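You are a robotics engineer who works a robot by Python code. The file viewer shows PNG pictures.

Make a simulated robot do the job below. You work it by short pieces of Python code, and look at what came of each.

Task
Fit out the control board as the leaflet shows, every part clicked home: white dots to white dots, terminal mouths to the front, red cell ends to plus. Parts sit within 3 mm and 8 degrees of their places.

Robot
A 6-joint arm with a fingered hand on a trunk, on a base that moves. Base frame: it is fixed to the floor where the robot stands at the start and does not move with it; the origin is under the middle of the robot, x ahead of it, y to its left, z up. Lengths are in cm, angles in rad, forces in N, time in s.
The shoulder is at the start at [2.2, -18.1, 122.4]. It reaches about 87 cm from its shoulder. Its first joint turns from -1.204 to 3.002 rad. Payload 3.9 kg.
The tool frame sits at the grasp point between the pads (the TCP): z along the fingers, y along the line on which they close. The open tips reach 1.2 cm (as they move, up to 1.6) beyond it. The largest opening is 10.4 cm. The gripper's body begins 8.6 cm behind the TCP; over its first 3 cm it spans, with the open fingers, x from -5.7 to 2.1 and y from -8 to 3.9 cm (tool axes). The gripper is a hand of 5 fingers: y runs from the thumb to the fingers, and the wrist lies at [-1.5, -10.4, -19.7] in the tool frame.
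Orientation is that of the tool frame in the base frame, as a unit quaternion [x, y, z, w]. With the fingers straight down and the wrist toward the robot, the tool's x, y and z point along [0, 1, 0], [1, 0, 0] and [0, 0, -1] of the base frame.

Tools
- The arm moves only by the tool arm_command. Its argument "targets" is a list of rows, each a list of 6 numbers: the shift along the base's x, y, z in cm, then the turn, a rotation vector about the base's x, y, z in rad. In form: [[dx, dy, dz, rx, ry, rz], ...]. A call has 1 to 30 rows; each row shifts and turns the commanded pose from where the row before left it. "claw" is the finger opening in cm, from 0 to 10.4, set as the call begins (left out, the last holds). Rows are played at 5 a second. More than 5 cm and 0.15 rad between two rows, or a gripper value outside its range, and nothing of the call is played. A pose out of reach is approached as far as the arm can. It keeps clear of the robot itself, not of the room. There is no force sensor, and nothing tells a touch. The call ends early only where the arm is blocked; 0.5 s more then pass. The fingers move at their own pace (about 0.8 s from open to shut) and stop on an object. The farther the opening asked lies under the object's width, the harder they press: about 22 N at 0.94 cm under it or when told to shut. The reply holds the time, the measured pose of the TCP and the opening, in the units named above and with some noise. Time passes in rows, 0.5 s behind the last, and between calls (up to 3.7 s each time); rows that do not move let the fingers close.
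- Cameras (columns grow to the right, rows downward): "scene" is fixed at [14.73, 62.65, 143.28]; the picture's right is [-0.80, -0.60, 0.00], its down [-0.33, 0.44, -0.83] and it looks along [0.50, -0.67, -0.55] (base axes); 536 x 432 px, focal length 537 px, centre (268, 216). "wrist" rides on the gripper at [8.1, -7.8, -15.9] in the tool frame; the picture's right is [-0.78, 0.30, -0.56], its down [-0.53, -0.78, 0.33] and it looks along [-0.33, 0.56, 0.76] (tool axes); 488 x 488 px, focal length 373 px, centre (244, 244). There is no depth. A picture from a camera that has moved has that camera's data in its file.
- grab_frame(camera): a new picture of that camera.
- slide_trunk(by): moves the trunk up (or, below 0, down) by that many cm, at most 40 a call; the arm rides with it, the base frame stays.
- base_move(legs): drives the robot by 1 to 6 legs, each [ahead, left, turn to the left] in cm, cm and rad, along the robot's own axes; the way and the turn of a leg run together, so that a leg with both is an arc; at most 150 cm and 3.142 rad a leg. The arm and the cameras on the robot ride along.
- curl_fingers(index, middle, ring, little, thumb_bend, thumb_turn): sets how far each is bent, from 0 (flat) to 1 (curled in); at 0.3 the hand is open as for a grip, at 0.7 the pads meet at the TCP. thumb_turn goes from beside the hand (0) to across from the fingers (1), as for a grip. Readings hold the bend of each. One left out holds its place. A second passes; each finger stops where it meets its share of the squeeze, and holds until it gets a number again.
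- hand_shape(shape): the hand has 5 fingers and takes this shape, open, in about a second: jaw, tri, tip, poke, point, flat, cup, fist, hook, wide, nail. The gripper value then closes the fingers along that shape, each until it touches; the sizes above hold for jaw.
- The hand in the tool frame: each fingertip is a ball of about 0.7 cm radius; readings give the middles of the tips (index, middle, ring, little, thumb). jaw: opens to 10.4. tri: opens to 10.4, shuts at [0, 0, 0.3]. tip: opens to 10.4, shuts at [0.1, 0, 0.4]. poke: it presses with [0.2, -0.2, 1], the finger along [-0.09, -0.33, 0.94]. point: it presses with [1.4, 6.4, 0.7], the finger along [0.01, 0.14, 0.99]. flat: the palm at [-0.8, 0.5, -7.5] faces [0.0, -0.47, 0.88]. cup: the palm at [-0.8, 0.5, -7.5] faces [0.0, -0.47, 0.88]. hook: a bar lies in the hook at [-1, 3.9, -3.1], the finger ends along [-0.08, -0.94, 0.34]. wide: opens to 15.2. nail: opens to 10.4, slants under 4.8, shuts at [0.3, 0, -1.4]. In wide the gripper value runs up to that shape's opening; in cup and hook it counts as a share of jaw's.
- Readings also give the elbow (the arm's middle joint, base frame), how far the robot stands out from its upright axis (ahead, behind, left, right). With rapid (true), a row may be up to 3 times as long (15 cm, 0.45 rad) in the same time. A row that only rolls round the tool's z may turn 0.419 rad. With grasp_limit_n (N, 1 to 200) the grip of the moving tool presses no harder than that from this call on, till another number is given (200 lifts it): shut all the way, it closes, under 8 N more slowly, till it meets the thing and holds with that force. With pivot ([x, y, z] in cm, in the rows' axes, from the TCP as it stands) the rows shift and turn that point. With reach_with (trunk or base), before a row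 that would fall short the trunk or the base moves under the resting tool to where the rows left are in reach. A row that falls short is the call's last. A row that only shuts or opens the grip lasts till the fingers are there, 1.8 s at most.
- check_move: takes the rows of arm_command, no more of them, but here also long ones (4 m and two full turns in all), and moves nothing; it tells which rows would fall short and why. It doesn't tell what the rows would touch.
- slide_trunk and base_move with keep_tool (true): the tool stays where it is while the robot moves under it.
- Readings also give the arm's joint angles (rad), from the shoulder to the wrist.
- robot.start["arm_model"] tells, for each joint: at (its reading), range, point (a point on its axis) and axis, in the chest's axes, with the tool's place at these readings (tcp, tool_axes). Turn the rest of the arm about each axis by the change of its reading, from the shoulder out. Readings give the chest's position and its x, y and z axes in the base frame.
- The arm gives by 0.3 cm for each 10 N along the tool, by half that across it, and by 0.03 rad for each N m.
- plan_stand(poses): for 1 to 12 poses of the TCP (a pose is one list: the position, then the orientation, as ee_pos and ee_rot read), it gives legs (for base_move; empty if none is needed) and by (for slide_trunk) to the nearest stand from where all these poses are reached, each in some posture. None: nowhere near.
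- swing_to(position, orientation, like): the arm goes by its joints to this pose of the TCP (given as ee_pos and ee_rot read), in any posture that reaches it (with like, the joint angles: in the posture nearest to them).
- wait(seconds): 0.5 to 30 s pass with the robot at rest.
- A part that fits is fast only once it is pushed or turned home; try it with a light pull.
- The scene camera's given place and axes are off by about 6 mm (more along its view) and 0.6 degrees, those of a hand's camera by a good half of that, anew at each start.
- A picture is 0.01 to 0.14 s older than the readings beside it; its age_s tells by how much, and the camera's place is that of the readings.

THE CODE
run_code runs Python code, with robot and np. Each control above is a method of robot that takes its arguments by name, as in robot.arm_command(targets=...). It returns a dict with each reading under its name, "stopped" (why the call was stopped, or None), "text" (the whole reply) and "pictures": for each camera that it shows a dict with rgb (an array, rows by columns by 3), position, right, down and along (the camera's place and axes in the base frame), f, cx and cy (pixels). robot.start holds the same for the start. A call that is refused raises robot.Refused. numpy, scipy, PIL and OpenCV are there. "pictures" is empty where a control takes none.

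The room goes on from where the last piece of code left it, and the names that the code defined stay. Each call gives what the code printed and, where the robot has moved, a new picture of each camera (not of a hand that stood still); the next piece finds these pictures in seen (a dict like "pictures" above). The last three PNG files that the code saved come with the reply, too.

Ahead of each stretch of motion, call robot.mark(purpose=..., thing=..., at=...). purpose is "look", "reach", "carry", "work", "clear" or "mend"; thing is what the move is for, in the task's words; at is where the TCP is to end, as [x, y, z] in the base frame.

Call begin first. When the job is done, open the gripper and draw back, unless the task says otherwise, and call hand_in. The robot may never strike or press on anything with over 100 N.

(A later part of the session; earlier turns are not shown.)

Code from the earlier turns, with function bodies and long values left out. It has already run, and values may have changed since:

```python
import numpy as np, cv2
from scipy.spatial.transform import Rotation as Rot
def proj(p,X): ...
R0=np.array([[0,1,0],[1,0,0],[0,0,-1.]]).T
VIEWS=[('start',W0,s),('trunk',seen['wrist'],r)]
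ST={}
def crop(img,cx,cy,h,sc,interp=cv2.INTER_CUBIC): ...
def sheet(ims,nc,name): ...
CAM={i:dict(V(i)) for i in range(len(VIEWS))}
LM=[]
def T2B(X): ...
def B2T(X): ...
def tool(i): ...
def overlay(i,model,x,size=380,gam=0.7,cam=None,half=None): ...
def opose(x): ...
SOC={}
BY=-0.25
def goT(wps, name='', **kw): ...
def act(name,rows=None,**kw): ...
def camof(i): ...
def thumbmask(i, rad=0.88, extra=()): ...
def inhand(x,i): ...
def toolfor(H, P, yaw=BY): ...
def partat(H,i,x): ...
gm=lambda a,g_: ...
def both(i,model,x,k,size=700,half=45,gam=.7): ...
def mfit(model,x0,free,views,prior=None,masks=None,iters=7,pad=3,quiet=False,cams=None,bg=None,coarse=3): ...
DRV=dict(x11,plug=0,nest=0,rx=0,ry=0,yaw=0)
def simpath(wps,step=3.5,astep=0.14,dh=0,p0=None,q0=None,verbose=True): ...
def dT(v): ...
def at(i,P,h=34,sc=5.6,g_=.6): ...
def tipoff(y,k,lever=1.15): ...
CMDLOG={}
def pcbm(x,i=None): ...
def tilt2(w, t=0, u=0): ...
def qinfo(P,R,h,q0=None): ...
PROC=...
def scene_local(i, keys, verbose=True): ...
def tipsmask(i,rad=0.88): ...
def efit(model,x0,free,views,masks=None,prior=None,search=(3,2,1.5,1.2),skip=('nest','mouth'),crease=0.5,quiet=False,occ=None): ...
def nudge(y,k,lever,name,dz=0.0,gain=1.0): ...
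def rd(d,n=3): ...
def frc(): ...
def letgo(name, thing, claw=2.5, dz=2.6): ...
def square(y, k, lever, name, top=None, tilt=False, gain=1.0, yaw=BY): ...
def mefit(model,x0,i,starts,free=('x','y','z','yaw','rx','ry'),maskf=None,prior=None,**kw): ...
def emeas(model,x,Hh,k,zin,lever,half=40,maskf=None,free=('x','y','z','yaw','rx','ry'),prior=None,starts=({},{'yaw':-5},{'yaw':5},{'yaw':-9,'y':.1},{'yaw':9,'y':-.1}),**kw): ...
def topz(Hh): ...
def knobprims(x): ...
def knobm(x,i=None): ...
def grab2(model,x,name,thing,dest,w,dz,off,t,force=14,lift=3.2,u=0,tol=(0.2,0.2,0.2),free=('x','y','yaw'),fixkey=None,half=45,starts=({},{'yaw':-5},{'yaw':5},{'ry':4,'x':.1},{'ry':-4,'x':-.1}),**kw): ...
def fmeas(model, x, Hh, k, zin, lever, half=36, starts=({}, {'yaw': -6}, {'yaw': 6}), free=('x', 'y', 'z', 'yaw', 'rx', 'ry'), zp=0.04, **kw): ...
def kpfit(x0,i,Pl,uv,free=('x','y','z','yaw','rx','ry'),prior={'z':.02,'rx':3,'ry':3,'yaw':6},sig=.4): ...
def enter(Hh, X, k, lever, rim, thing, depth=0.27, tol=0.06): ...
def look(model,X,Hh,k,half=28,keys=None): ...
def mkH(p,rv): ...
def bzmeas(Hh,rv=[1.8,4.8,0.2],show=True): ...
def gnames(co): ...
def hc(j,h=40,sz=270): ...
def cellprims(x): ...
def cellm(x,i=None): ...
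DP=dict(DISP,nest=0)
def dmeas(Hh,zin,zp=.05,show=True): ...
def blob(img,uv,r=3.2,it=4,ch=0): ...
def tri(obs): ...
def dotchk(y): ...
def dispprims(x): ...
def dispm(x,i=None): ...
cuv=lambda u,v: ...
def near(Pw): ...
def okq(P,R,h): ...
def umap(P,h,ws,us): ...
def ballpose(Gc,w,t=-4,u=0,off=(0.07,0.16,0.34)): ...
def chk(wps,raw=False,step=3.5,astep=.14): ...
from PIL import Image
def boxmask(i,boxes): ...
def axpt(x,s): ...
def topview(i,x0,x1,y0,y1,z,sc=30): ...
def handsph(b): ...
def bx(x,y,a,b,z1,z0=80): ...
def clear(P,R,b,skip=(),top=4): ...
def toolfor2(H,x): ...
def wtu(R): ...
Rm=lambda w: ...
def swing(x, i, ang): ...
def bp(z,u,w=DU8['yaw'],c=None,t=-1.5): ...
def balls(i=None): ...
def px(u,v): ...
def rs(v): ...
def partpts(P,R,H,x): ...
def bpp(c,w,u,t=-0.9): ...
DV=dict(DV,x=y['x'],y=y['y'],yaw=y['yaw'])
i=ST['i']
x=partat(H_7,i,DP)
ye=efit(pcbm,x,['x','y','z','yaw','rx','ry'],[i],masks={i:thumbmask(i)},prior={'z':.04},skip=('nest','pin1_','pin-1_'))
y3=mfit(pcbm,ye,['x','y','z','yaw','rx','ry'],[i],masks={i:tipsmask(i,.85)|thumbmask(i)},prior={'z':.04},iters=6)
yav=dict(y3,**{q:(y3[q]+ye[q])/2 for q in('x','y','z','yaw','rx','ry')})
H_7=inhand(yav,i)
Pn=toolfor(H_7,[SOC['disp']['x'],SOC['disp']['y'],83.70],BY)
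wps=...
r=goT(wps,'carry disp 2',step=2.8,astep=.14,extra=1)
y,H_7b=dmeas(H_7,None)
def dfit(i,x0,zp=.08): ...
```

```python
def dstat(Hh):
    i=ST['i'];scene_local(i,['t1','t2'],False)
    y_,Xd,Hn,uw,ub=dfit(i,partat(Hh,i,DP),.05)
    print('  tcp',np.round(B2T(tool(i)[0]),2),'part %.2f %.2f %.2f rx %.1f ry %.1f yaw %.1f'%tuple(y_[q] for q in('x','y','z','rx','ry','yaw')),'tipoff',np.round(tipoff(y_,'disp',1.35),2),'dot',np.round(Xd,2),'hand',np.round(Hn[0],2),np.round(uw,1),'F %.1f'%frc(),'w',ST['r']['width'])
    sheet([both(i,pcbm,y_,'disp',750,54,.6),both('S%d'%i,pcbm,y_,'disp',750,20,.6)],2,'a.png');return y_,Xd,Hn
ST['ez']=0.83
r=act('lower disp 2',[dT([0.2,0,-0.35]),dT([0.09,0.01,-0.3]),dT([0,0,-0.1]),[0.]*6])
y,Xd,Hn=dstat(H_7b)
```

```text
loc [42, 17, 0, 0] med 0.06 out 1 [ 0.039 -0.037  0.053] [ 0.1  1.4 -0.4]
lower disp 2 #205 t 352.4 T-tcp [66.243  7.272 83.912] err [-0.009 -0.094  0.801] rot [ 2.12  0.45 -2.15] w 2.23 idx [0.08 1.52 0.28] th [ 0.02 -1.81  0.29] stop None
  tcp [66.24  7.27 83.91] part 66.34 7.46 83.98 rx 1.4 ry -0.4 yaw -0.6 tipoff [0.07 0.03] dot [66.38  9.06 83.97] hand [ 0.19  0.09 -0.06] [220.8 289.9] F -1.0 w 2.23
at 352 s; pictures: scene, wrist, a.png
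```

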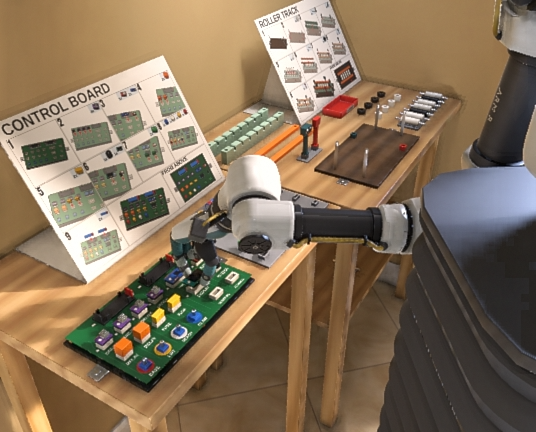

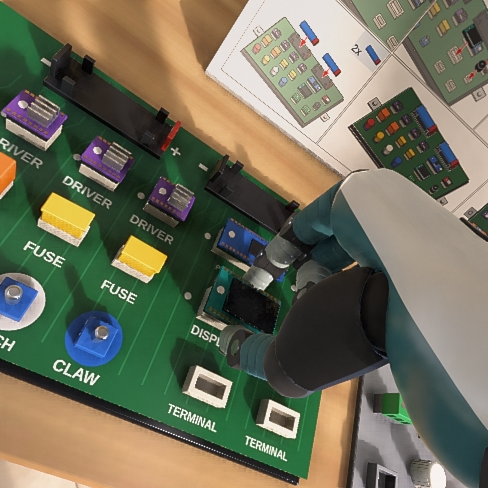

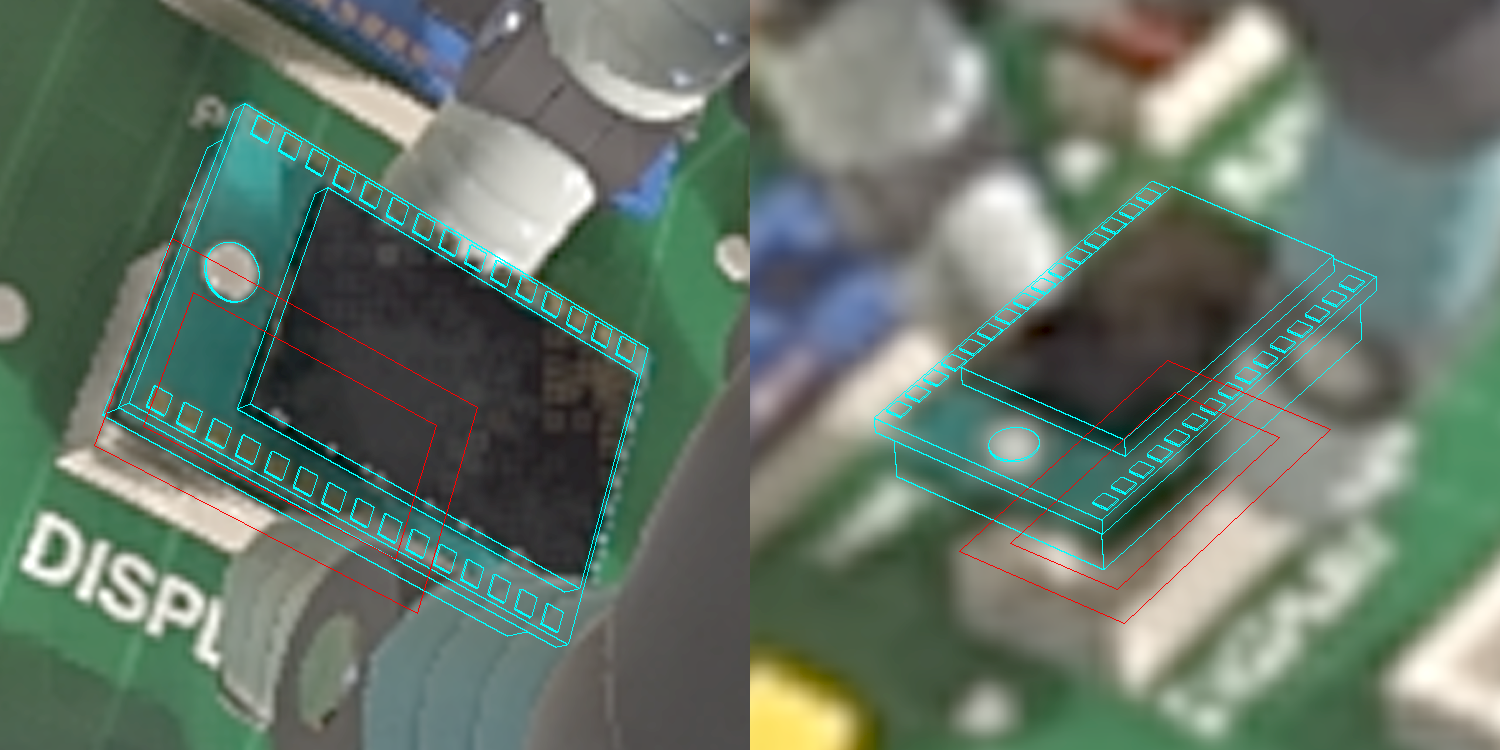

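```python
ST['ez']=0.80
robot.mark(purpose='carry',thing='display',at=[float(a) for a in ST['p']+[0,0,-0.45]])
r=act('into mouth 2',[dT([0.01,0.01,-0.2]),dT([0,0,-0.16]),dT([0,0,-0.13]),[0.]*6])
y,Xd,Hn=dstat(Hn);print(r['fingertips'])
```

```text
loc [40, 16, 0, 0] med 0.07 out 1 [ 0.02  -0.053 -0.019] [-0.4  0.   0.2]
into mouth 2 #206 t 353.9 T-tcp [66.232  7.343 83.489] err [-0.03  -0.033  0.868] rot [ 2.13  0.36 -2.16] w 2.23 idx [0.08 1.52 0.28] th [-0.05 -1.64  0.31] stop None
  tcp [66.23  7.34 83.49] part 66.35 7.57 83.68 rx 1.8 ry -1.7 yaw -1.1 tipoff [0.11 0.15] dot [66.45  9.12 83.6 ] hand [ 0.23  0.1  -0.18] [221.9 288.3] F 2.3 w 2.23
[[0.08, 1.52, 0.28], [-0.86, -0.2, -5.79], [-2.5, -0.53, -6.5], [-3.62, -0.55, -7.16], [-0.05, -1.64, 0.31]]
at 354 s; pictures: scene, wrist, a.png
```

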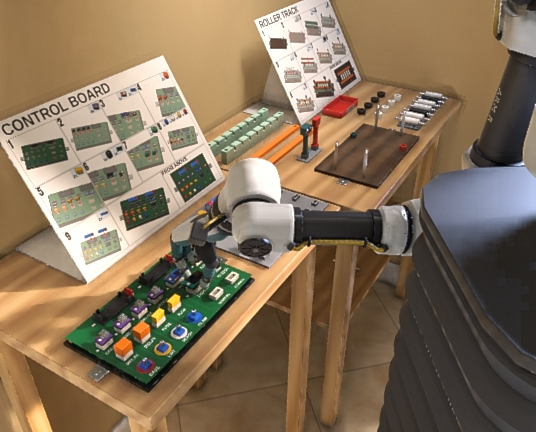

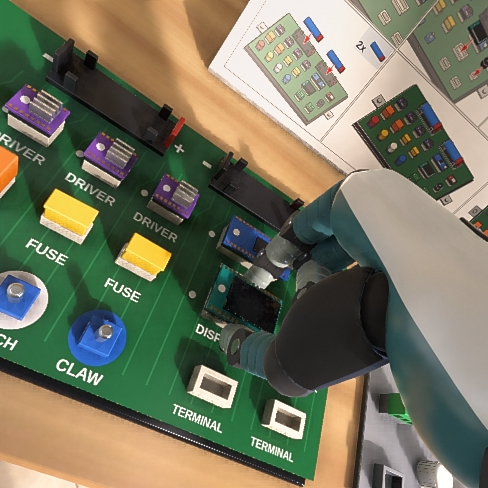

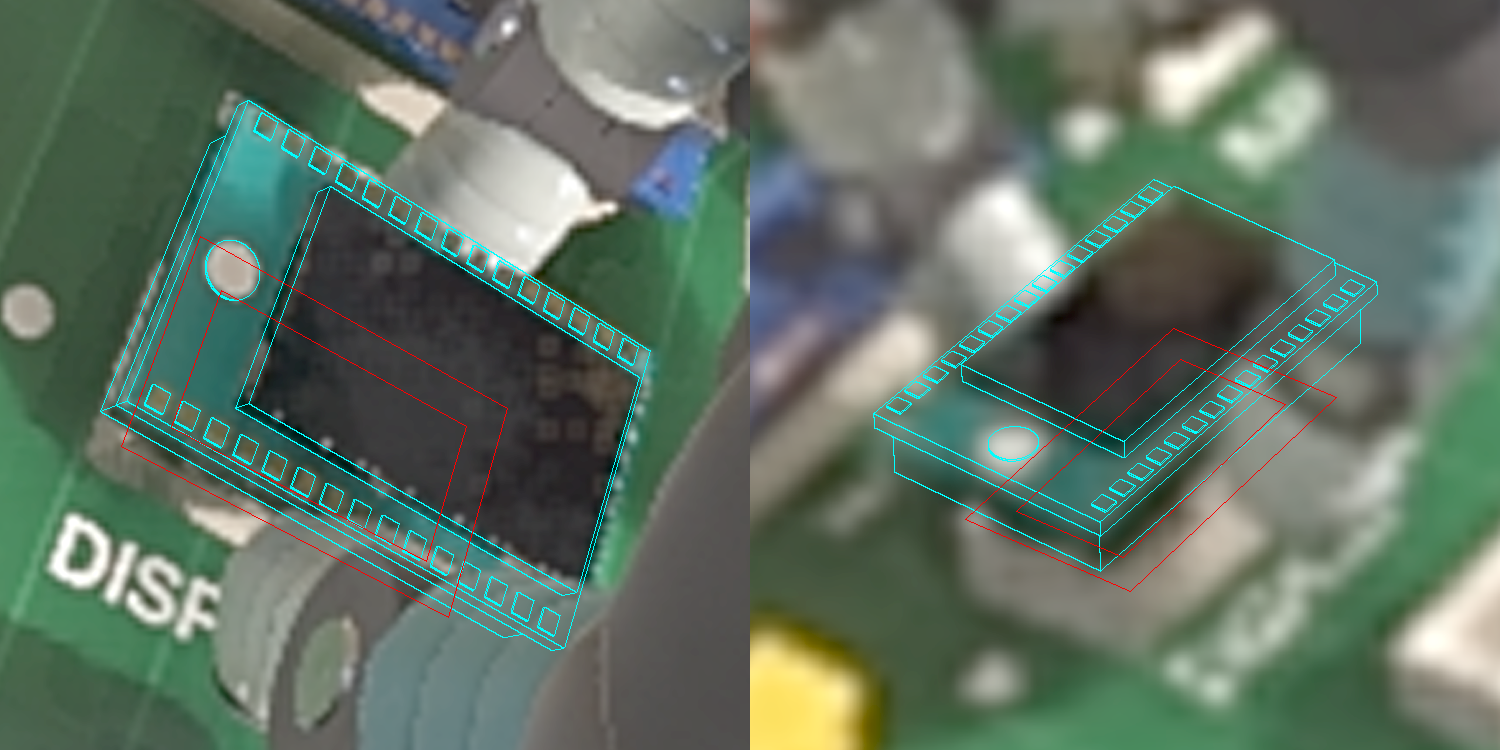

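```python
robot.mark(purpose='clear',thing='display',at=[float(a) for a in ST['p']+[0,0,2.2]])
r=act('off disp 2',[dT([0.04,0,0]),[0.]*6,[0.]*6,dT([0,0,.35]),dT([0,0,.8]),dT([0,0,1.05])],claw=2.85)
print(r['width'],r['fingertips'])
def dfree(x0):
    i=ST['i'];scene_local(i,['t1','t2'],False);msk=tipsmask(i,.85)|thumbmask(i);out=[]
    for s in (0,-10,10):
        xs=dict(x0,ry=x0['ry']+s,x=x0['x']+1.3*np.sin(np.radians(s)))
        ye=efit(pcbm,xs,['x','y','z','yaw','rx','ry'],[i],masks={i:msk},prior={'z':.08},skip=('nest','pin1_','pin-1_'),quiet=True,search=(4,3,2,1.5,1.2))
        y=mfit(pcbm,ye,['x','y','z','yaw','rx','ry'],[i],masks={i:msk},prior={'z':.08},iters=6,quiet=True);out.append((y['rms'],y,ye))
        print('  ',s,'rms %.1f'%y['rms'],'M %.2f %.2f %.2f rx %.1f ry %.1f yaw %.1f'%tuple(y[q] for q in('x','y','z','rx','ry','yaw')),'E %.2f %.2f %.2f rx %.1f ry %.1f yaw %.1f'%tuple(ye[q] for q in('x','y','z','rx','ry','yaw')))
    y=min(out,key=lambda a:a[0])[1]
    c=camof('S%d'%i);pos,R_o=opose(y);Xp=pos+R_o@[0,DP['dy'],0.02];up=proj(c,Xp);ub=blob(c['rgb'],up);uw=blob(CAM[i]['rgb'],proj(CAM[i],Xp),7)
    print('  dot',np.round(B2T(tri([(CAM[i],uw,25),(c,ub,1)])),2),'tipoff',tipoff(y,'disp',1.35))
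    sheet([both(i,pcbm,y,'disp',750,54,.6),both('S%d'%i,pcbm,y,'disp',750,20,.6)],2,'a.png');return y
DW=dfree(dict(DP,x=66.35,y=7.47,z=83.52,yaw=-.25,rx=0,ry=0))
```

```text
loc [41, 18, 0, 0] med 0.07 out 1 [0.    0.022 0.038] [ 0.3 -0.4 -0.4]
off disp 2 #207 t 356.1 T-tcp [66.144  7.208 85.528] err [-0.158 -0.168  0.707] rot [ 2.11  0.48 -2.19] w 2.96 idx [0.13 2.11 0.42] th [ 0.01 -2.16  0.31] stop None
2.96 [[0.13, 2.11, 0.42], [-0.78, -0.29, -5.27], [-2.51, -0.69, -6.01], [-3.75, -0.81, -6.59], [0.01, -2.16, 0.31]]
   0 rms 11.2 M 66.32 7.64 83.69 rx -0.8 ry -0.9 yaw -1.3 E 66.35 7.63 83.66 rx -3.3 ry 0.9 yaw -1.8
   -10 rms 11.4 M 66.41 7.56 83.51 rx -3.5 ry 7.0 yaw -3.5 E 66.16 7.60 83.53 rx -4.5 ry -19.9 yaw 5.7
   10 rms 11.2 M 66.32 7.64 83.68 rx -0.7 ry -0.9 yaw -1.3 E 66.35 7.63 83.67 rx -3.1 ry 0.9 yaw -1.8
  dot [66.45  9.19 83.48] tipoff [0.065 0.165]
at 356 s; pictures: scene, wrist, a.png
```

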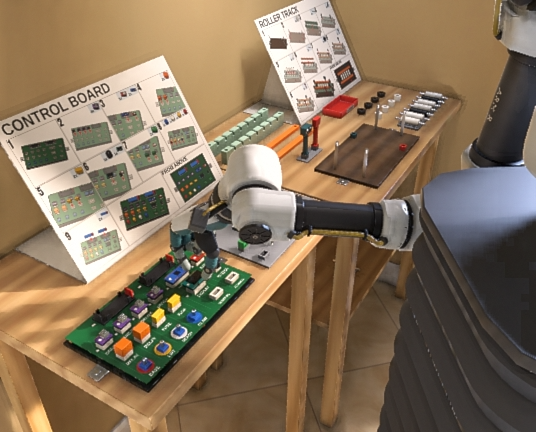

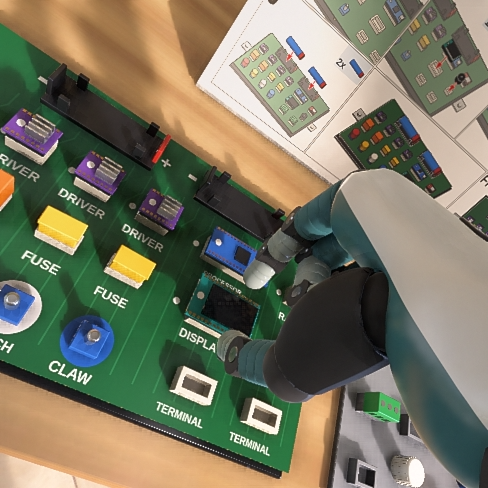

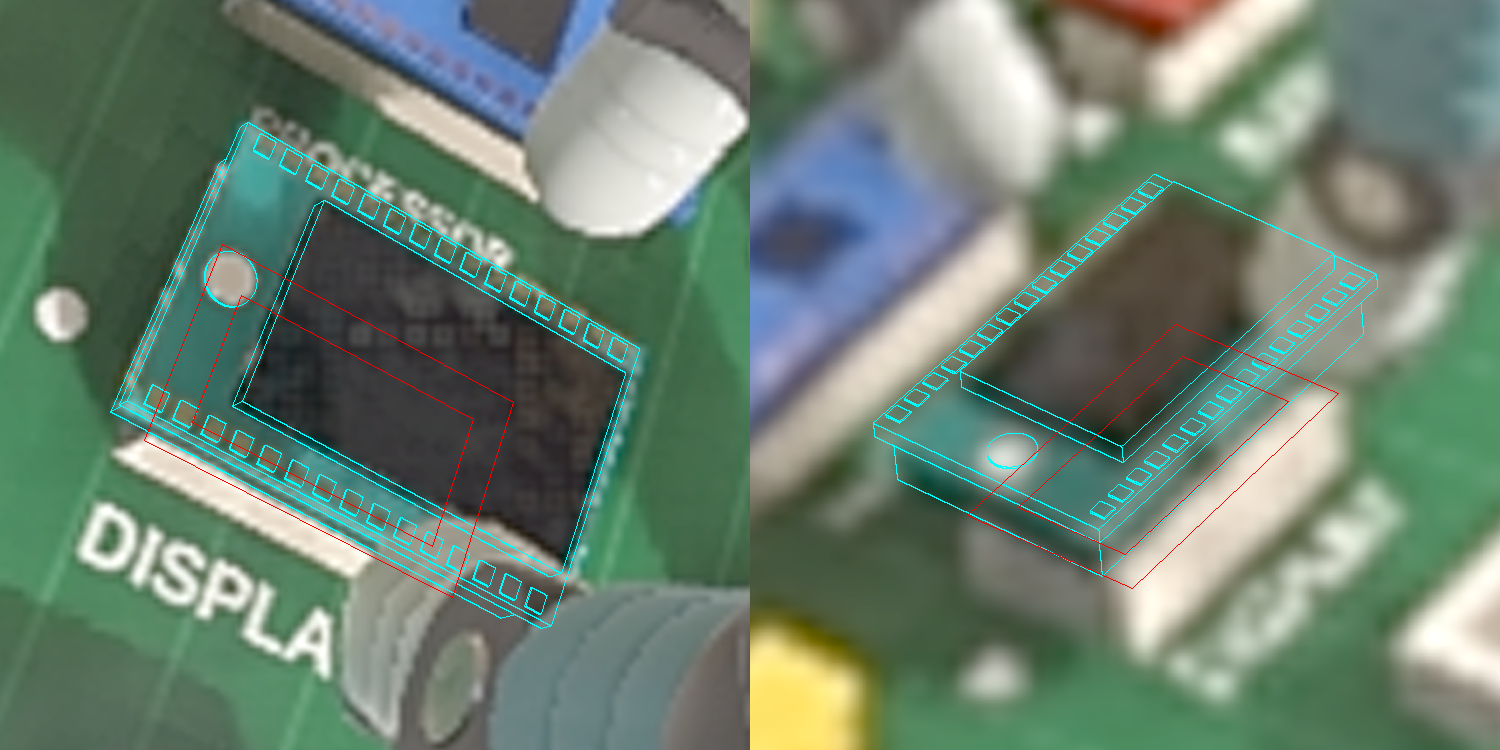

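```python
def avg(cam,n=8):
    return np.mean([robot.grab_frame(camera=cam)['pictures'][cam]['rgb'].astype(np.float32) for _ in range(n)],0)
Sav=avg('scene');Wav=avg('wrist',4)
i=207;cS=camof('S%d'%i);cW=CAM[i]
print(rd(PROC));print(rd(DRV))
uv=proj(cS,T2B([67.5,9,83]))
Image.fromarray(gm(crop(np.clip(Sav,0,255).astype(np.uint8),uv[0],uv[1],34,14),.7)).save('a.png')
```

```text
{'x': 68.413, 'y': -12.243, 'z': 81.865, 'yaw': 22.631, 'rx': -0.304, 'ry': -6.8, 'a': 0.946, 'b': 2.268, 'tp': 0.16, 'i': 0.11, 'hb': 0.73, 'dy': 1.741, 'dr': 0.215, 'ha': 0.48, 'hy': -0.06, 'hl': 0.469, 'hh': 0.073, 'ua': 0.399, 'uy': -1.903, 'ul': 0.385, 'uh': 0.312, 'n': 17, 'px': 0.874, 'rms': 8.507, 'nest': 0}
{'x': 70.647, 'y': -27.587, 'z': 86.369, 'yaw': 0, 'a': 0.839, 'b': 1.087, 'tp': 0.16, 'i': 0.112, 'hb': 0.733, 'dy': 0.657, 'dr': 0.22, 'ha': 0.498, 'hy': -0.318, 'hl': 0.487, 'hh': 0.675, 'nest': 0, 'na': 0.738, 'nb': 0.99, 'nz': 0.738, 'nh': 0.718, 'h0': 0.15, 'ft': 0.105, 'pp': 0.256, 'px': 0.728, 'j': 0.135, 'rx': 0, 'ry': 0, 'plug': 0, 'pa': 0.4, 'pb': 0.65, 'pl': 0.85}
at 356 s; pictures: a.png
```

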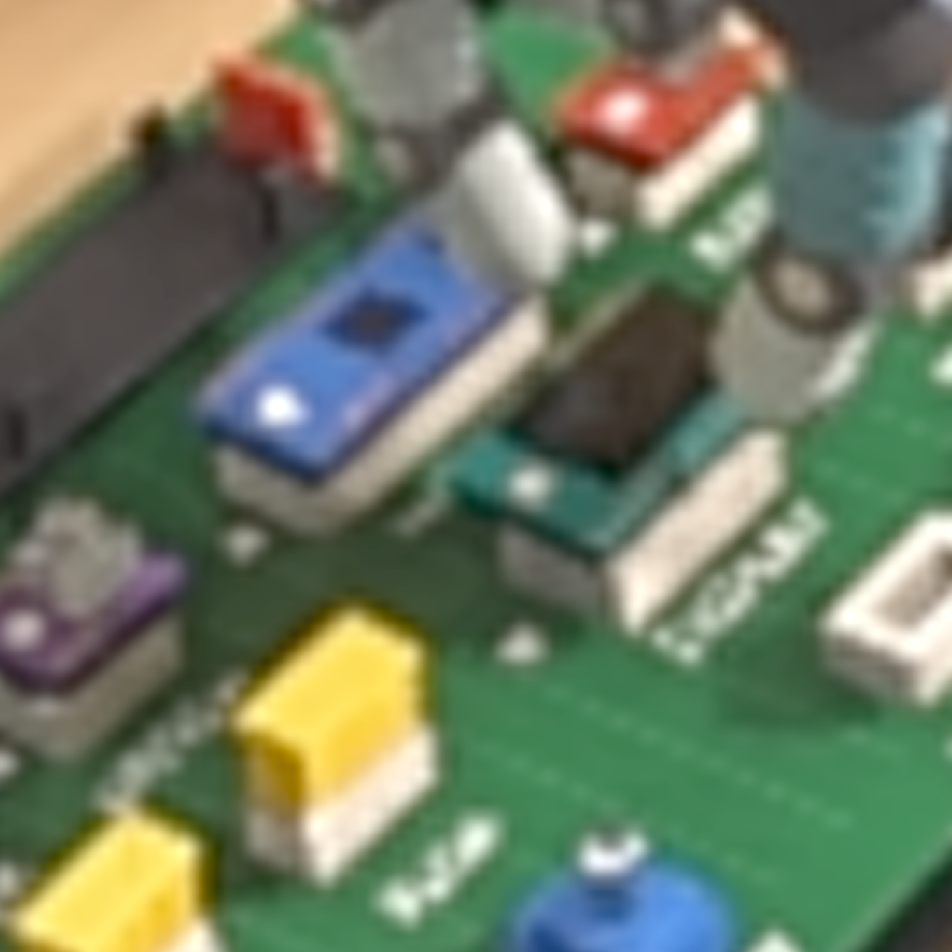

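```python
def dots(i,Sim,Wim,pts):
    cS=camof('S%d'%i);cW=CAM[i];out={}
    for k,Pq in pts.items():
        X_=T2B(Pq);us=blob(Sim,proj(cS,X_),r=2.8);uw=blob(Wim,proj(cW,X_),7);Xt=B2T(tri([(cW,uw,25),(cS,us,1)]));out[k]=Xt
        print(k,'exp',np.round(Pq,2),'got',np.round(Xt,2),'d',np.round(Xt-Pq,2),'scene res',np.round(us-proj(cS,T2B(Xt)),2),'vs exp',np.round(us-proj(cS,X_),2),np.round(uw-proj(cW,X_),2))
    return out
DOTS=dict(proc=np.array([70.29,7.44+1.741,83.06]),d4=np.array([70.326,13.135+.657,83.06]),bdisp=np.array([66.29,10.0,81.56]),bproc=np.array([70.3,10.3,81.56]),disp=np.array([66.283,7.455+1.607,83.51]))
o=dots(207,Sav,Wav,DOTS)
print([ (L['name'],np.round(L['X'],2)) for L in LM if 'X' in L and 'dot' in L['name']][:20] if 'X' in LM[0] else LM[0].keys())
```

```text
proc exp [70.29  9.18 83.06] got [70.36  9.15 82.91] d [ 0.07 -0.03 -0.15] scene res [0.01 0.01] vs exp [-0.12  0.45] [-0.41  0.16]
d4 exp [70.33 13.79 83.06] got [70.37 13.8  82.98] d [ 0.05  0.01 -0.08] scene res [0.16 0.1 ] vs exp [-0.05  0.39] [-0.25 -0.15]
bdisp exp [66.29 10.   81.56] got [66.29  9.84 81.5 ] d [-0.   -0.16 -0.06] scene res [-0.07 -0.01] vs exp [ 0.56 -0.3 ] [1.94 1.48]
bproc exp [70.3  10.3  81.56] got [70.35 10.08 81.48] d [ 0.05 -0.22 -0.08] scene res [0.12 0.06] vs exp [ 0.79 -0.43] [2.64 1.52]
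disp exp [66.28  9.06 83.51] got [66.45  9.18 83.48] d [ 0.17  0.12 -0.03] scene res [-0.21 -0.03] vs exp [-1.47  0.2 ] [-1.12 -3.51]
[('dotdisp', array([64.9 , 16.75, 81.55])), ('dotd2', array([67.65, 29.48, 81.55])), ('dotd3', array([68.04, 25.7 , 81.55])), ('dotd4', array([68.42, 21.91, 81.55])), ('dotproc', array([68.85, 17.42, 81.55])), ('dotradio', array([69.53, 10.69, 81.55]))]
at 356 s; pictures: none, as the robot has not moved
```

```python
for j,v in enumerate(VIEWS):
    r_=v[2]
    if 'fingertips' in r_ and j in CMDLOG and (r_['width']<0.9 or r_.get('shape')=='poke') and j<135 and j>20:
        p,Rt=tool(j);f=np.array(r_['fingertips'])
        print(j,v[0][:16].ljust(16),r_.get('shape'),'w',r_['width'],np.round(B2T(p),2),'ez %.2f'%(r_['ee_pos'][2]-CMDLOG[j][0][2]),{k:float(a) for k,a in wtu(Rt).items()},f[0],f[4])
```

```text
60 press d1         tip w 0.7 [70.43 24.27 83.9 ] ez 0.89 {'w': -0.8, 'u': 0.4, 't': -3.8} [0.18 0.75 0.42] [ 0.04 -1.15  0.19]
61 pull d1          tip w 0.58 [70.41 24.23 84.08] ez 0.10 {'w': -0.8, 'u': 0.1, 't': -3.3} [0.18 0.75 0.42] [ 0.1  -1.21  0.24]
63 over d3          tip w 0.0 [70.25 16.62 84.96] ez 0.49 {'w': -0.2, 'u': -0.3, 't': -3.2} [0.17 0.32 0.4 ] [-0.12 -0.85  0.45]
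64 press d3         tip w 0.0 [70.56 16.55 84.79] ez 1.09 {'w': -0.1, 'u': -0.1, 't': -3.4} [0.23 0.38 0.45] [ 0.02 -0.75  0.46]
65 press d4         tip w 0.0 [70.62 12.85 84.85] ez 1.07 {'w': -0.1, 'u': 0.1, 't': -3.5} [0.17 0.44 0.46] [-0.34 -0.28  0.39]
83 over proc        tip w 0.43 [70.26  7.16 85.09] ez 0.68 {'w': -90.1, 'u': 3.4, 't': -0.4} [0.19 0.31 0.36] [-0.11 -2.11  0.55]
84 poke             poke w 0.02 [70.1   7.01 86.22] ez 0.46 {'w': -90.1, 'u': 3.1, 't': -1.2} [0.17 0.23 0.37] [ 1.19  0.07 -3.79]
85 poke proc        poke w 0.02 [70.11  7.6  84.57] ez 0.65 {'w': -90.2, 'u': 3.4, 't': -1.2} [ 0.37 -0.16  0.21] [ 0.65 -0.45 -4.12]
86 drag proc        poke w 0.02 [70.08  7.41 84.54] ez 0.63 {'w': -90.1, 'u': 3.5, 't': -1.0} [ 0.37 -0.16  0.21] [ 0.65 -0.45 -4.12]
87 press proc       poke w 0.02 [70.01  7.57 84.15] ez 1.17 {'w': -90.1, 'u': 3.9, 't': -1.0} [ 0.37 -0.16  0.21] [ 0.65 -0.45 -4.12]
97 poke             poke w 0.0 [70.22  1.72 85.24] ez 0.31 {'w': 90.4, 'u': 2.2, 't': -5.2} [0.22 0.31 0.44] [ 1.03 -0.1  -3.82]
98 right radio      poke w 0.0 [70.52  1.18 84.83] ez 0.46 {'w': 90.4, 'u': 2.1, 't': -5.2} [ 0.31 -0.07  0.37] [ 0.6  -0.26 -4.09]
99 press radio      poke w 0.0 [70.66  1.3  84.52] ez 1.21 {'w': 90.5, 'u': 2.0, 't': -5.3} [ 0.34 -0.36  0.14] [ 0.6  -0.26 -4.09]
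100 relift radio     poke w 0.0 [70.56  1.72 85.16] ez 0.09 {'w': 90.4, 'u': 2.2, 't': -5.2} [0.28 0.35 0.47] [ 0.6  -0.26 -4.09]
101 level radio      poke w 0.0 [70.64  1.58 84.53] ez 0.61 {'w': 90.4, 'u': 2.1, 't': -5.3} [ 0.33 -0.15  0.23] [ 0.6  -0.26 -4.09]
102 press radio      poke w 0.0 [70.74  2.03 84.41] ez 1.28 {'w': 90.5, 'u': 1.9, 't': -5.4} [ 0.22 -0.47  0.13] [ 0.6  -0.26 -4.09]
103 rehover radio    poke w 0.0 [70.18  1.14 86.25] ez 0.23 {'w': -0.1, 'u': 17.8, 't': -2.2} [ 0.26 -0.11  0.33] [ 0.6  -0.26 -4.09]
106 upright radio    tip w 0.87 [70.27  1.72 84.51] ez 0.62 {'w': -0.2, 'u': 0.4, 't': -3.4} [0.25 0.5  0.17] [-0.02 -0.71  0.16]
at 356 s; pictures: none, as the robot has not moved
```

```python
for j in list(range(59,66))+[85,86,87]+[j for j in range(110,186) if any(s in VIEWS[j][0] for s in('push','mouth','home','press'))]+[191,192,193,205,206]:
    if j in CMDLOG:
        r_=VIEWS[j][2];p=np.array(r_['ee_pos']);cp=CMDLOG[j][0];e=B2T(p)-B2T(cp);f=np.array(r_['fingertips'])
        print(j,VIEWS[j][0][:14].ljust(14),'cmd',np.round(B2T(cp),2),'meas',np.round(B2T(p),2),'vis',np.round(B2T(tool(j)[0]),2),'err',np.round(e,2),'h %.0f'%np.degrees(r_['robot x, y, heading'][2]),np.round((f[0]+f[4])/2,2))
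```

```text
59 regrip open    cmd [70.5  24.04 83.76] meas [70.3  24.25 84.1 ] vis [70.23 24.28 84.15] err [-0.2   0.21  0.34] h 54 [0.06 0.02 0.4 ]
60 press d1       cmd [70.55 24.04 82.99] meas [70.51 24.3  83.88] vis [70.43 24.27 83.9 ] err [-0.03  0.26  0.89] h 54 [ 0.11 -0.2   0.3 ]
61 pull d1        cmd [70.55 24.04 83.94] meas [70.49 24.23 84.04] vis [70.41 24.23 84.08] err [-0.06  0.19  0.1 ] h 54 [ 0.14 -0.23  0.33]
62 clear d1       cmd [70.55 24.04 85.44] meas [70.27 24.23 85.77] vis [70.25 24.35 85.82] err [-0.27  0.19  0.33] h 54 [ 0.   -0.05  0.36]
63 over d3        cmd [70.64 16.3  84.62] meas [70.15 16.62 85.11] vis [70.25 16.62 84.96] err [-0.48  0.32  0.49] h 54 [ 0.03 -0.26  0.43]
64 press d3       cmd [70.94 16.3  83.66] meas [70.6  16.57 84.75] vis [70.56 16.55 84.79] err [-0.33  0.26  1.09] h 54 [ 0.12 -0.18  0.46]
65 press d4       cmd [70.94 12.58 83.74] meas [70.75 12.74 84.81] vis [70.62 12.85 84.85] err [-0.19  0.16  1.07] h 54 [-0.08  0.08  0.43]
85 poke proc      cmd [70.09  7.65 83.92] meas [69.98  7.56 84.57] vis [70.11  7.6  84.57] err [-0.11 -0.09  0.65] h 38 [ 0.51 -0.3  -1.96]
86 drag proc      cmd [69.93  7.25 83.84] meas [69.89  7.45 84.47] vis [70.08  7.41 84.54] err [-0.04  0.2   0.63] h 38 [ 0.51 -0.3  -1.96]
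87 press proc     cmd [69.85  7.35 83.04] meas [69.8   7.62 84.21] vis [70.01  7.57 84.15] err [-0.05  0.27  1.17] h 38 [ 0.51 -0.3  -1.96]
117 into mouth     cmd [66.21 24.42 83.96] meas [66.12 24.34 84.19] vis [66.14 24.32 84.24] err [-0.09 -0.08  0.23] h 66 [0.13 0.07 0.36]
118 push           cmd [66.21 24.42 83.66] meas [66.18 24.38 84.16] vis [66.12 24.32 84.14] err [-0.03 -0.03  0.5 ] h 66 [0.13 0.07 0.36]
119 push           cmd [66.21 24.42 82.96] meas [66.21 24.43 83.65] vis [66.13 24.37 83.57] err [0.   0.01 0.69] h 66 [0.12 0.09 0.34]
130 into mouth     cmd [66.13 20.83 83.93] meas [66.09 20.8  84.13] vis [66.16 20.78 84.27] err [-0.04 -0.03  0.2 ] h 64 [0.16 0.02 0.36]
131 push           cmd [66.13 20.83 82.83] meas [66.16 20.72 83.64] vis [66.18 20.8  83.65] err [ 0.04 -0.11  0.81] h 64 [0.16 0.02 0.36]
142 into mouth     cmd [65.93 17.07 83.53] meas [65.99 16.83 84.06] vis [66.12 16.98 83.98] err [ 0.06 -0.24  0.53] h 58 [ 0.02 -0.02  0.37]
143 push           cmd [65.93 17.03 82.43] meas [66.17 17.06 83.35] vis [66.16 16.96 83.32] err [0.24 0.03 0.92] h 58 [0.05 0.   0.29]
153 into mouth     cmd [66.29 13.06 83.23] meas [66.16 13.12 84.02] vis [66.11 13.24 83.99] err [-0.12  0.06  0.79] h 54 [0.09 0.03 0.33]
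154 push           cmd [66.31 13.03 82.03] meas [66.2  13.07 83.32] vis [66.18 13.22 83.3 ] err [-0.11  0.04  1.29] h 54 [0.09 0.06 0.29]
166 into mouth     cmd [66.03  1.8  83.01] meas [66.14  1.64 84.01] vis [66.07  1.69 83.96] err [ 0.11 -0.16  1.  ] h 41 [ 0.14 -0.02  0.34]
169 into mouth     cmd [66.1   1.47 82.96] meas [66.13  1.21 83.85] vis [66.16  1.3  83.89] err [ 0.04 -0.26  0.89] h 41 [ 0.27 -0.05  0.33]
170 push           cmd [66.08  1.54 82.64] meas [66.08  1.25 83.8 ] vis [66.08  1.34 83.75] err [ 0.   -0.29  1.16] h 41 [ 0.18 -0.06  0.32]
171 push           cmd [66.08  1.54 81.84] meas [66.18  1.46 83.23] vis [66.12  1.5  83.23] err [ 0.1  -0.08  1.39] h 41 [ 0.16 -0.04  0.33]
178 into mouth     cmd [66.04  7.43 82.56] meas [66.24  7.5  83.52] vis [66.15  7.39 83.42] err [0.2  0.07 0.96] h 41 [ 0.06 -0.04  0.25]
183 into mouth     cmd [66.    7.52 82.48] meas [66.07  7.41 83.39] vis [66.07  7.43 83.38] err [ 0.07 -0.11  0.91] h 41 [-0.1   0.09  0.34]
184 push           cmd [66.04  7.54 82.03] meas [66.03  7.48 83.13] vis [66.13  7.48 83.11] err [-0.01 -0.05  1.1 ] h 41 [0.03 0.12 0.12]
191 astride fallen cmd [68.01 11.47 82.94] meas [67.98 11.4  83.56] vis [68.1  11.34 83.61] err [-0.03 -0.06  0.62] h 41 [-0.02  0.    0.36]
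192 tips on board  cmd [68.01 11.31 81.82] meas [67.94 11.26 82.89] vis [68.13 11.24 82.84] err [-0.07 -0.05  1.07] h 41 [-0.06  0.06  0.36]
193 pinch body     cmd [68.01 11.31 82.02] meas [67.94 11.23 82.89] vis [68.13 11.21 82.85] err [-0.07 -0.08  0.87] h 41 [ 0.04 -0.18  0.32]
205 lower disp 2   cmd [66.25  7.37 83.11] meas [66.3   7.19 83.87] vis [66.24  7.27 83.91] err [ 0.05 -0.17  0.76] h 41 [ 0.05 -0.15  0.29]
206 into mouth 2   cmd [66.26  7.38 82.62] meas [66.2   7.35 83.52] vis [66.23  7.34 83.49] err [-0.06 -0.03  0.9 ] h 41 [ 0.02 -0.06  0.3 ]
at 356 s; pictures: none, as the robot has not moved
```

```python
Pp,Rp_=ballpose([66.35,7.5,85.0],-0.25,t=-3,u=0,off=(0.08,0.12,0.36));print(Pp)
robot.mark(purpose='work',thing='display',at=[float(a) for a in T2B([Pp[0],Pp[1],84.35])])
r=goT([(0.5*(Pp+B2T(ST['p']))+[0,0,.1],Rp_),(Pp,Rp_)],'shut over disp',claw=0,grasp_limit_n=12,step=.3,astep=.03,extra=2)
print(r['width'],r['fingertips'],balls(),wtu(tool(ST['i'])[1]))
i=ST['i'];scene_local(i,['t1','t2'],False)
c=camof(i);a=np.ascontiguousarray(at(i,[66.35,7.5,84.4],h=45,sc=8));uv0=proj(c,T2B([66.35,7.5,84.4]))
for b_ in balls():
    uv=(proj(c,T2B(b_))-uv0+45)*8;cv2.circle(a,(int(uv[0]),int(uv[1])),int(.6*373/19.5*8),(255,0,0),1)
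c=camof('S%d'%i);b=np.ascontiguousarray(at('S%d'%i,[66.35,7.5,84.4],h=18,sc=20));uv0=proj(c,T2B([66.35,7.5,84.4]))
for b_ in balls():
    uv=(proj(c,T2B(b_))-uv0+18)*20;cv2.circle(b,(int(uv[0]),int(uv[1])),int(.6*537/92*20),(255,0,0),1)
sheet([a,b],2,'a.png')
```

```text
[66.211  7.421 85.353]
  loc [39, 15, 1, 0] med 0.07 out 1 [-0.02  -0.022 -0.019] [-1.3 -0.4 -0.6]
shut over disp #208 t 358.0 T-tcp [66.358  7.409 85.374] err [-0.011 -0.18   0.728] rot [ 0.1  -2.94  0.01] w 0.0 idx [0.21 0.37 0.4 ] th [ 0.03 -0.63  0.32] stop None
0.0 [[0.21, 0.37, 0.4], [-0.96, -0.42, -4.72], [-2.59, -0.7, -5.62], [-3.6, -0.81, -6.13], [0.03, -0.63, 0.32]] [array([66.92,  7.67, 85.  ]), array([65.92,  7.49, 85.03])] {'w': np.float64(0.0), 'u': np.float64(0.1), 't': np.float64(-2.9)}
at 358 s; pictures: scene, wrist, a.png
```

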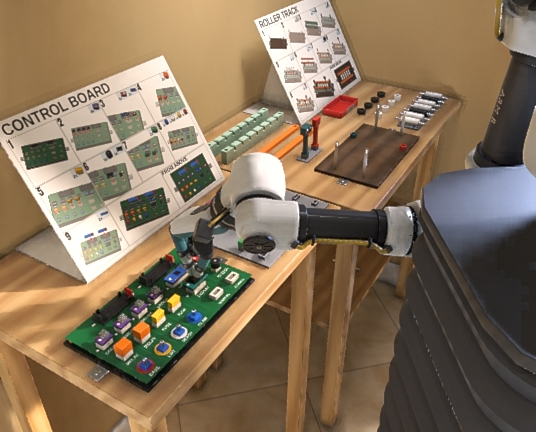

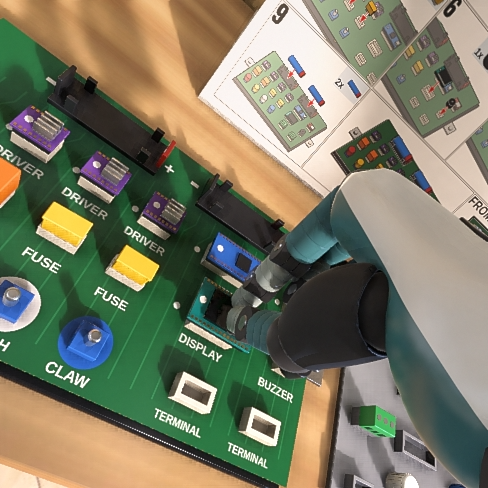

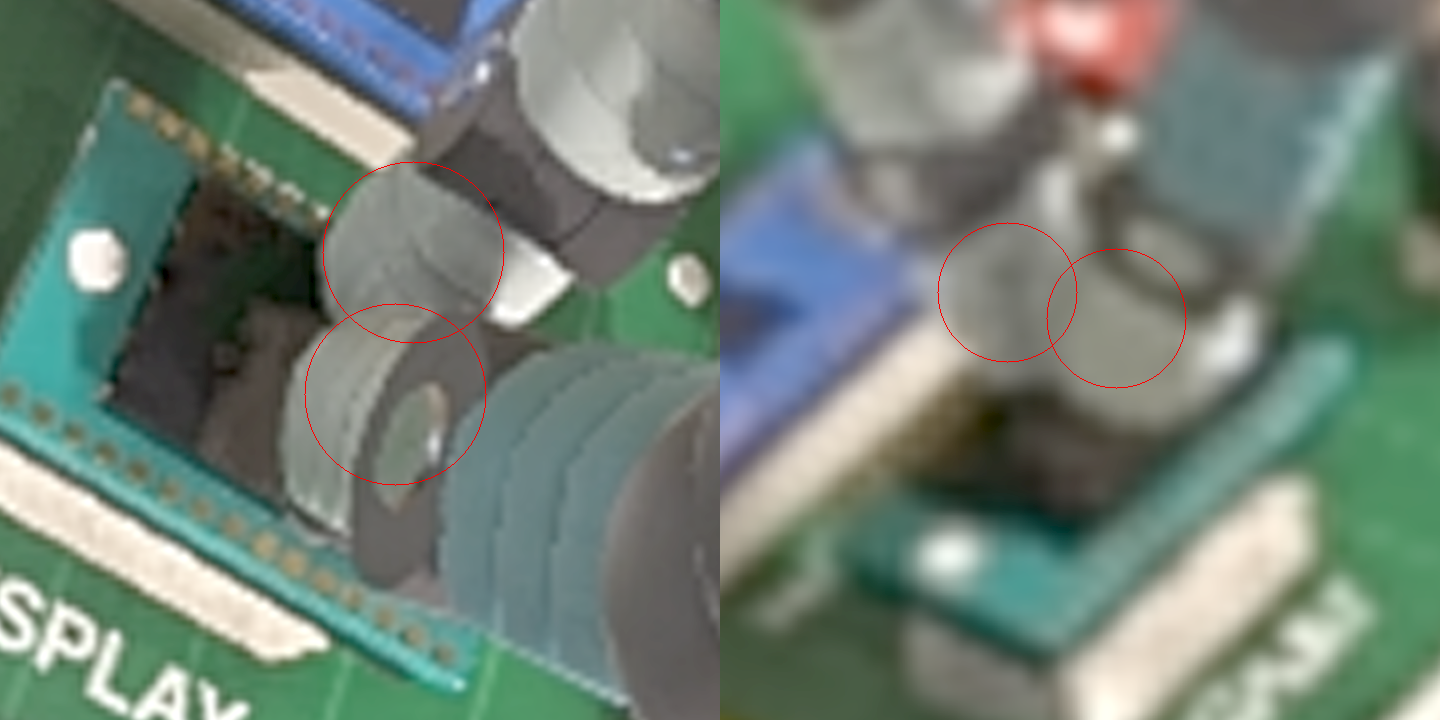

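```python
ST['ez']=0.73
r=act('touch disp',[dT([0,-0.02,-0.3]),dT([0,-0.02,-0.2]),dT([0,0,-0.15]),[0.]*6])
def dquick(x0):
    i=ST['i'];scene_local(i,['t1','t2'],False);msk=tipsmask(i,.95)|thumbmask(i,.95)
    ye=efit(pcbm,x0,['x','y','z','yaw','rx','ry'],[i],masks={i:msk},prior={'z':.08,'rx':3,'ry':4,'yaw':2},skip=('nest','pin1_','pin-1_'),quiet=True,search=(4,3,2,1.5,1.2))
    y=mfit(pcbm,ye,['x','y','z','yaw','rx','ry'],[i],masks={i:msk},prior={'z':.08,'rx':3,'ry':4,'yaw':2},iters=6,quiet=True)
    print('  M %.2f %.2f %.2f rx %.1f ry %.1f yaw %.1f'%tuple(y[q] for q in('x','y','z','rx','ry','yaw')),'E %.2f %.2f %.2f rx %.1f ry %.1f yaw %.1f'%tuple(ye[q] for q in('x','y','z','rx','ry','yaw')))
    pos,R_o=opose(y);dots(i,avg('scene',5),CAM[i]['rgb'],dict(proc=DOTS['proc'],disp=B2T(pos+R_o@[0,DP['dy'],0.02])))
    print('  F %.1f'%frc(),balls())
    sheet([both(i,pcbm,y,'disp',750,54,.6),both('S%d'%i,pcbm,y,'disp',750,20,.6)],2,'a.png');return y
DW2=dquick(dict(DW,x=66.38,y=7.55,z=83.55,rx=0))
```

```text
loc [40, 15, 0, 0] med 0.07 out 1 [-0.097 -0.07   0.046] [-1.2 -0.2 -1.4]
touch disp #209 t 359.4 T-tcp [66.321  7.344 84.995] err [-0.048 -0.205  0.999] rot [ 0.09 -3.1   0.03] w 0.0 idx [0.21 0.29 0.4 ] th [-0.02 -0.59  0.17] stop None
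  M 66.26 7.50 83.59 rx 3.6 ry -3.4 yaw -0.4 E 66.30 7.48 83.63 rx 2.2 ry -4.3 yaw 0.8
proc exp [70.29  9.18 83.06] got [70.36  9.18 82.94] d [ 0.07 -0.01 -0.12] scene res [0.13 0.11] vs exp [-0.12  0.46] [-0.54 -0.17]
disp exp [66.27  9.1  83.71] got [66.37  9.02 83.53] d [ 0.1  -0.08 -0.18] scene res [0.32 0.1 ] vs exp [0.21 0.45] [ 0.13 -0.02]
  F 9.0 [array([66.8 ,  7.61, 84.62]), array([65.91,  7.37, 84.8 ])]
at 359 s; pictures: scene, wrist, a.png
```

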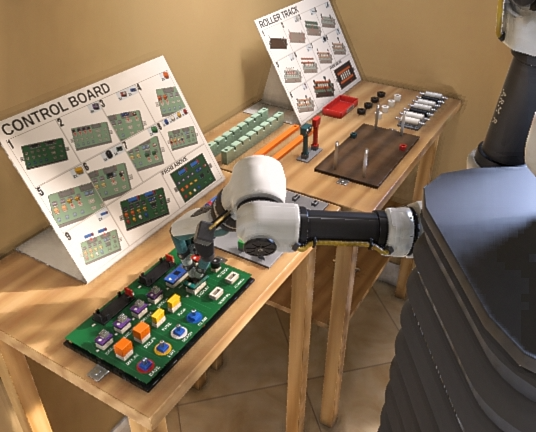

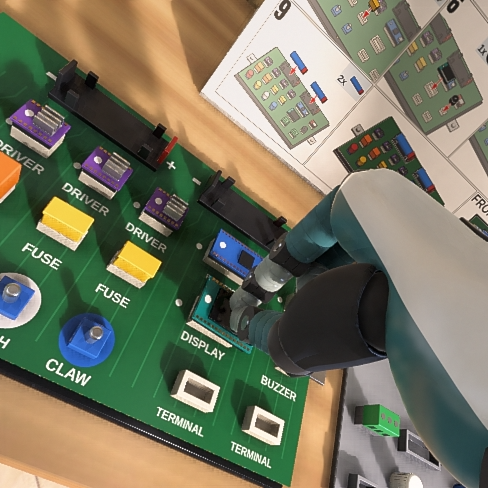

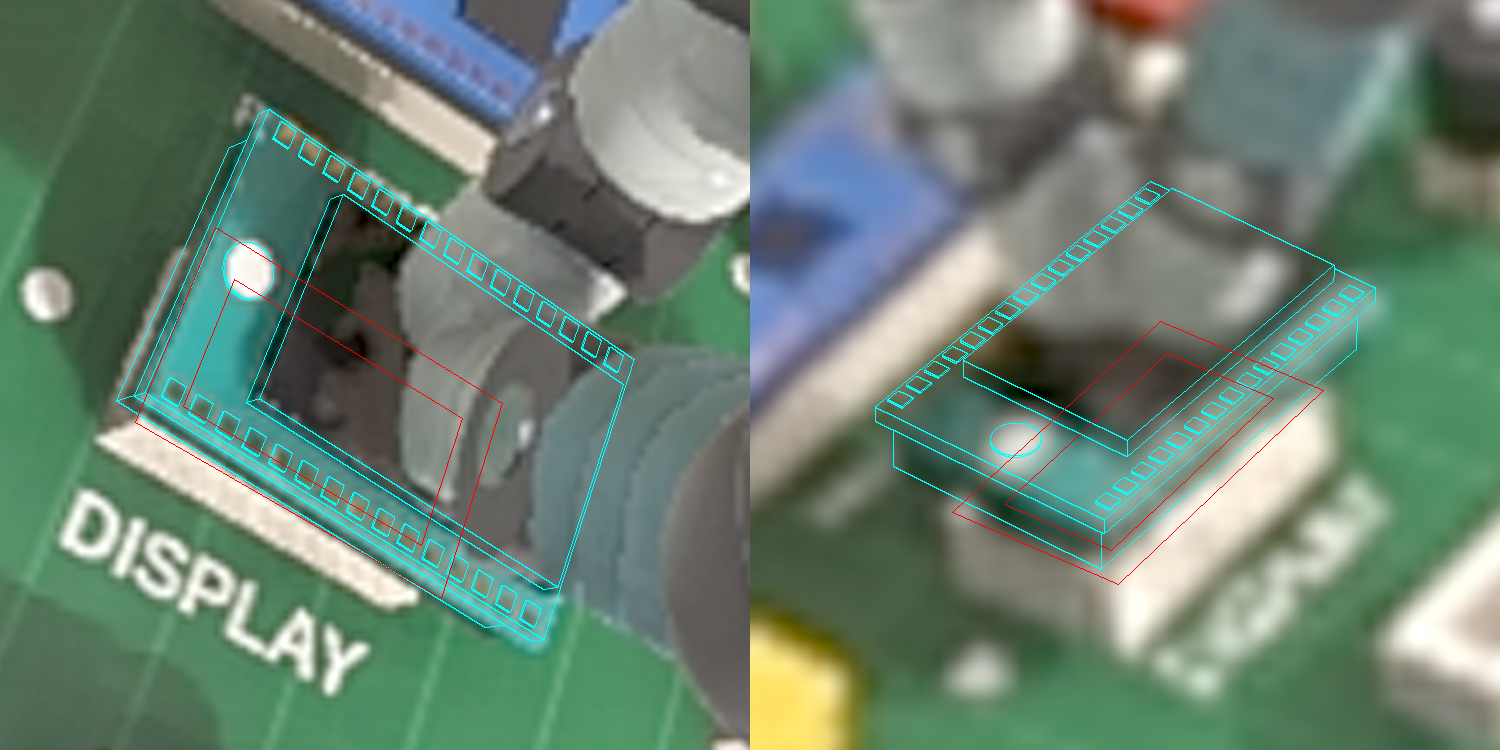

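```python
r=act('press disp',[dT([0.01,0.02,-0.22]),dT([0.01,0.02,-0.22]),dT([0,0.01,-0.22]),dT([0,0,-0.2]),[0.]*6])
DW3=dquick(dict(DW,x=66.29,y=7.46,z=83.1,rx=0,ry=0))
```

```text
loc [39, 16, 0, 0] med 0.07 out 0 [ 0.006 -0.014 -0.061] [-1.2 -0.4 -0.6]
press disp #210 t 360.6 T-tcp [66.389  7.202 84.782] err [ 0.001 -0.397  1.646] rot [-0.06 -3.46  0.04] w 0.0 idx [0.18 0.18 0.45] th [-0.22 -0.65  0.19] stop None
  M 66.42 7.25 83.13 rx 13.2 ry -1.9 yaw 1.0 E 66.31 7.39 83.20 rx 1.8 ry -14.5 yaw -5.3
proc exp [70.29  9.18 83.06] got [70.34  9.19 82.98] d [ 0.05  0.01 -0.08] scene res [0.14 0.12] vs exp [-0.08  0.44] [-0.64 -0.19]
disp exp [66.38  8.81 83.52] got [66.37  8.8  83.52] d [-0.01 -0.    0.  ] scene res [0.14 0.04] vs exp [0.17 0.04] [0.02 0.09]
  F 30.5 [array([66.77,  7.43, 84.35]), array([65.92,  7.03, 84.56])]
at 361 s; pictures: scene, wrist, a.png
```

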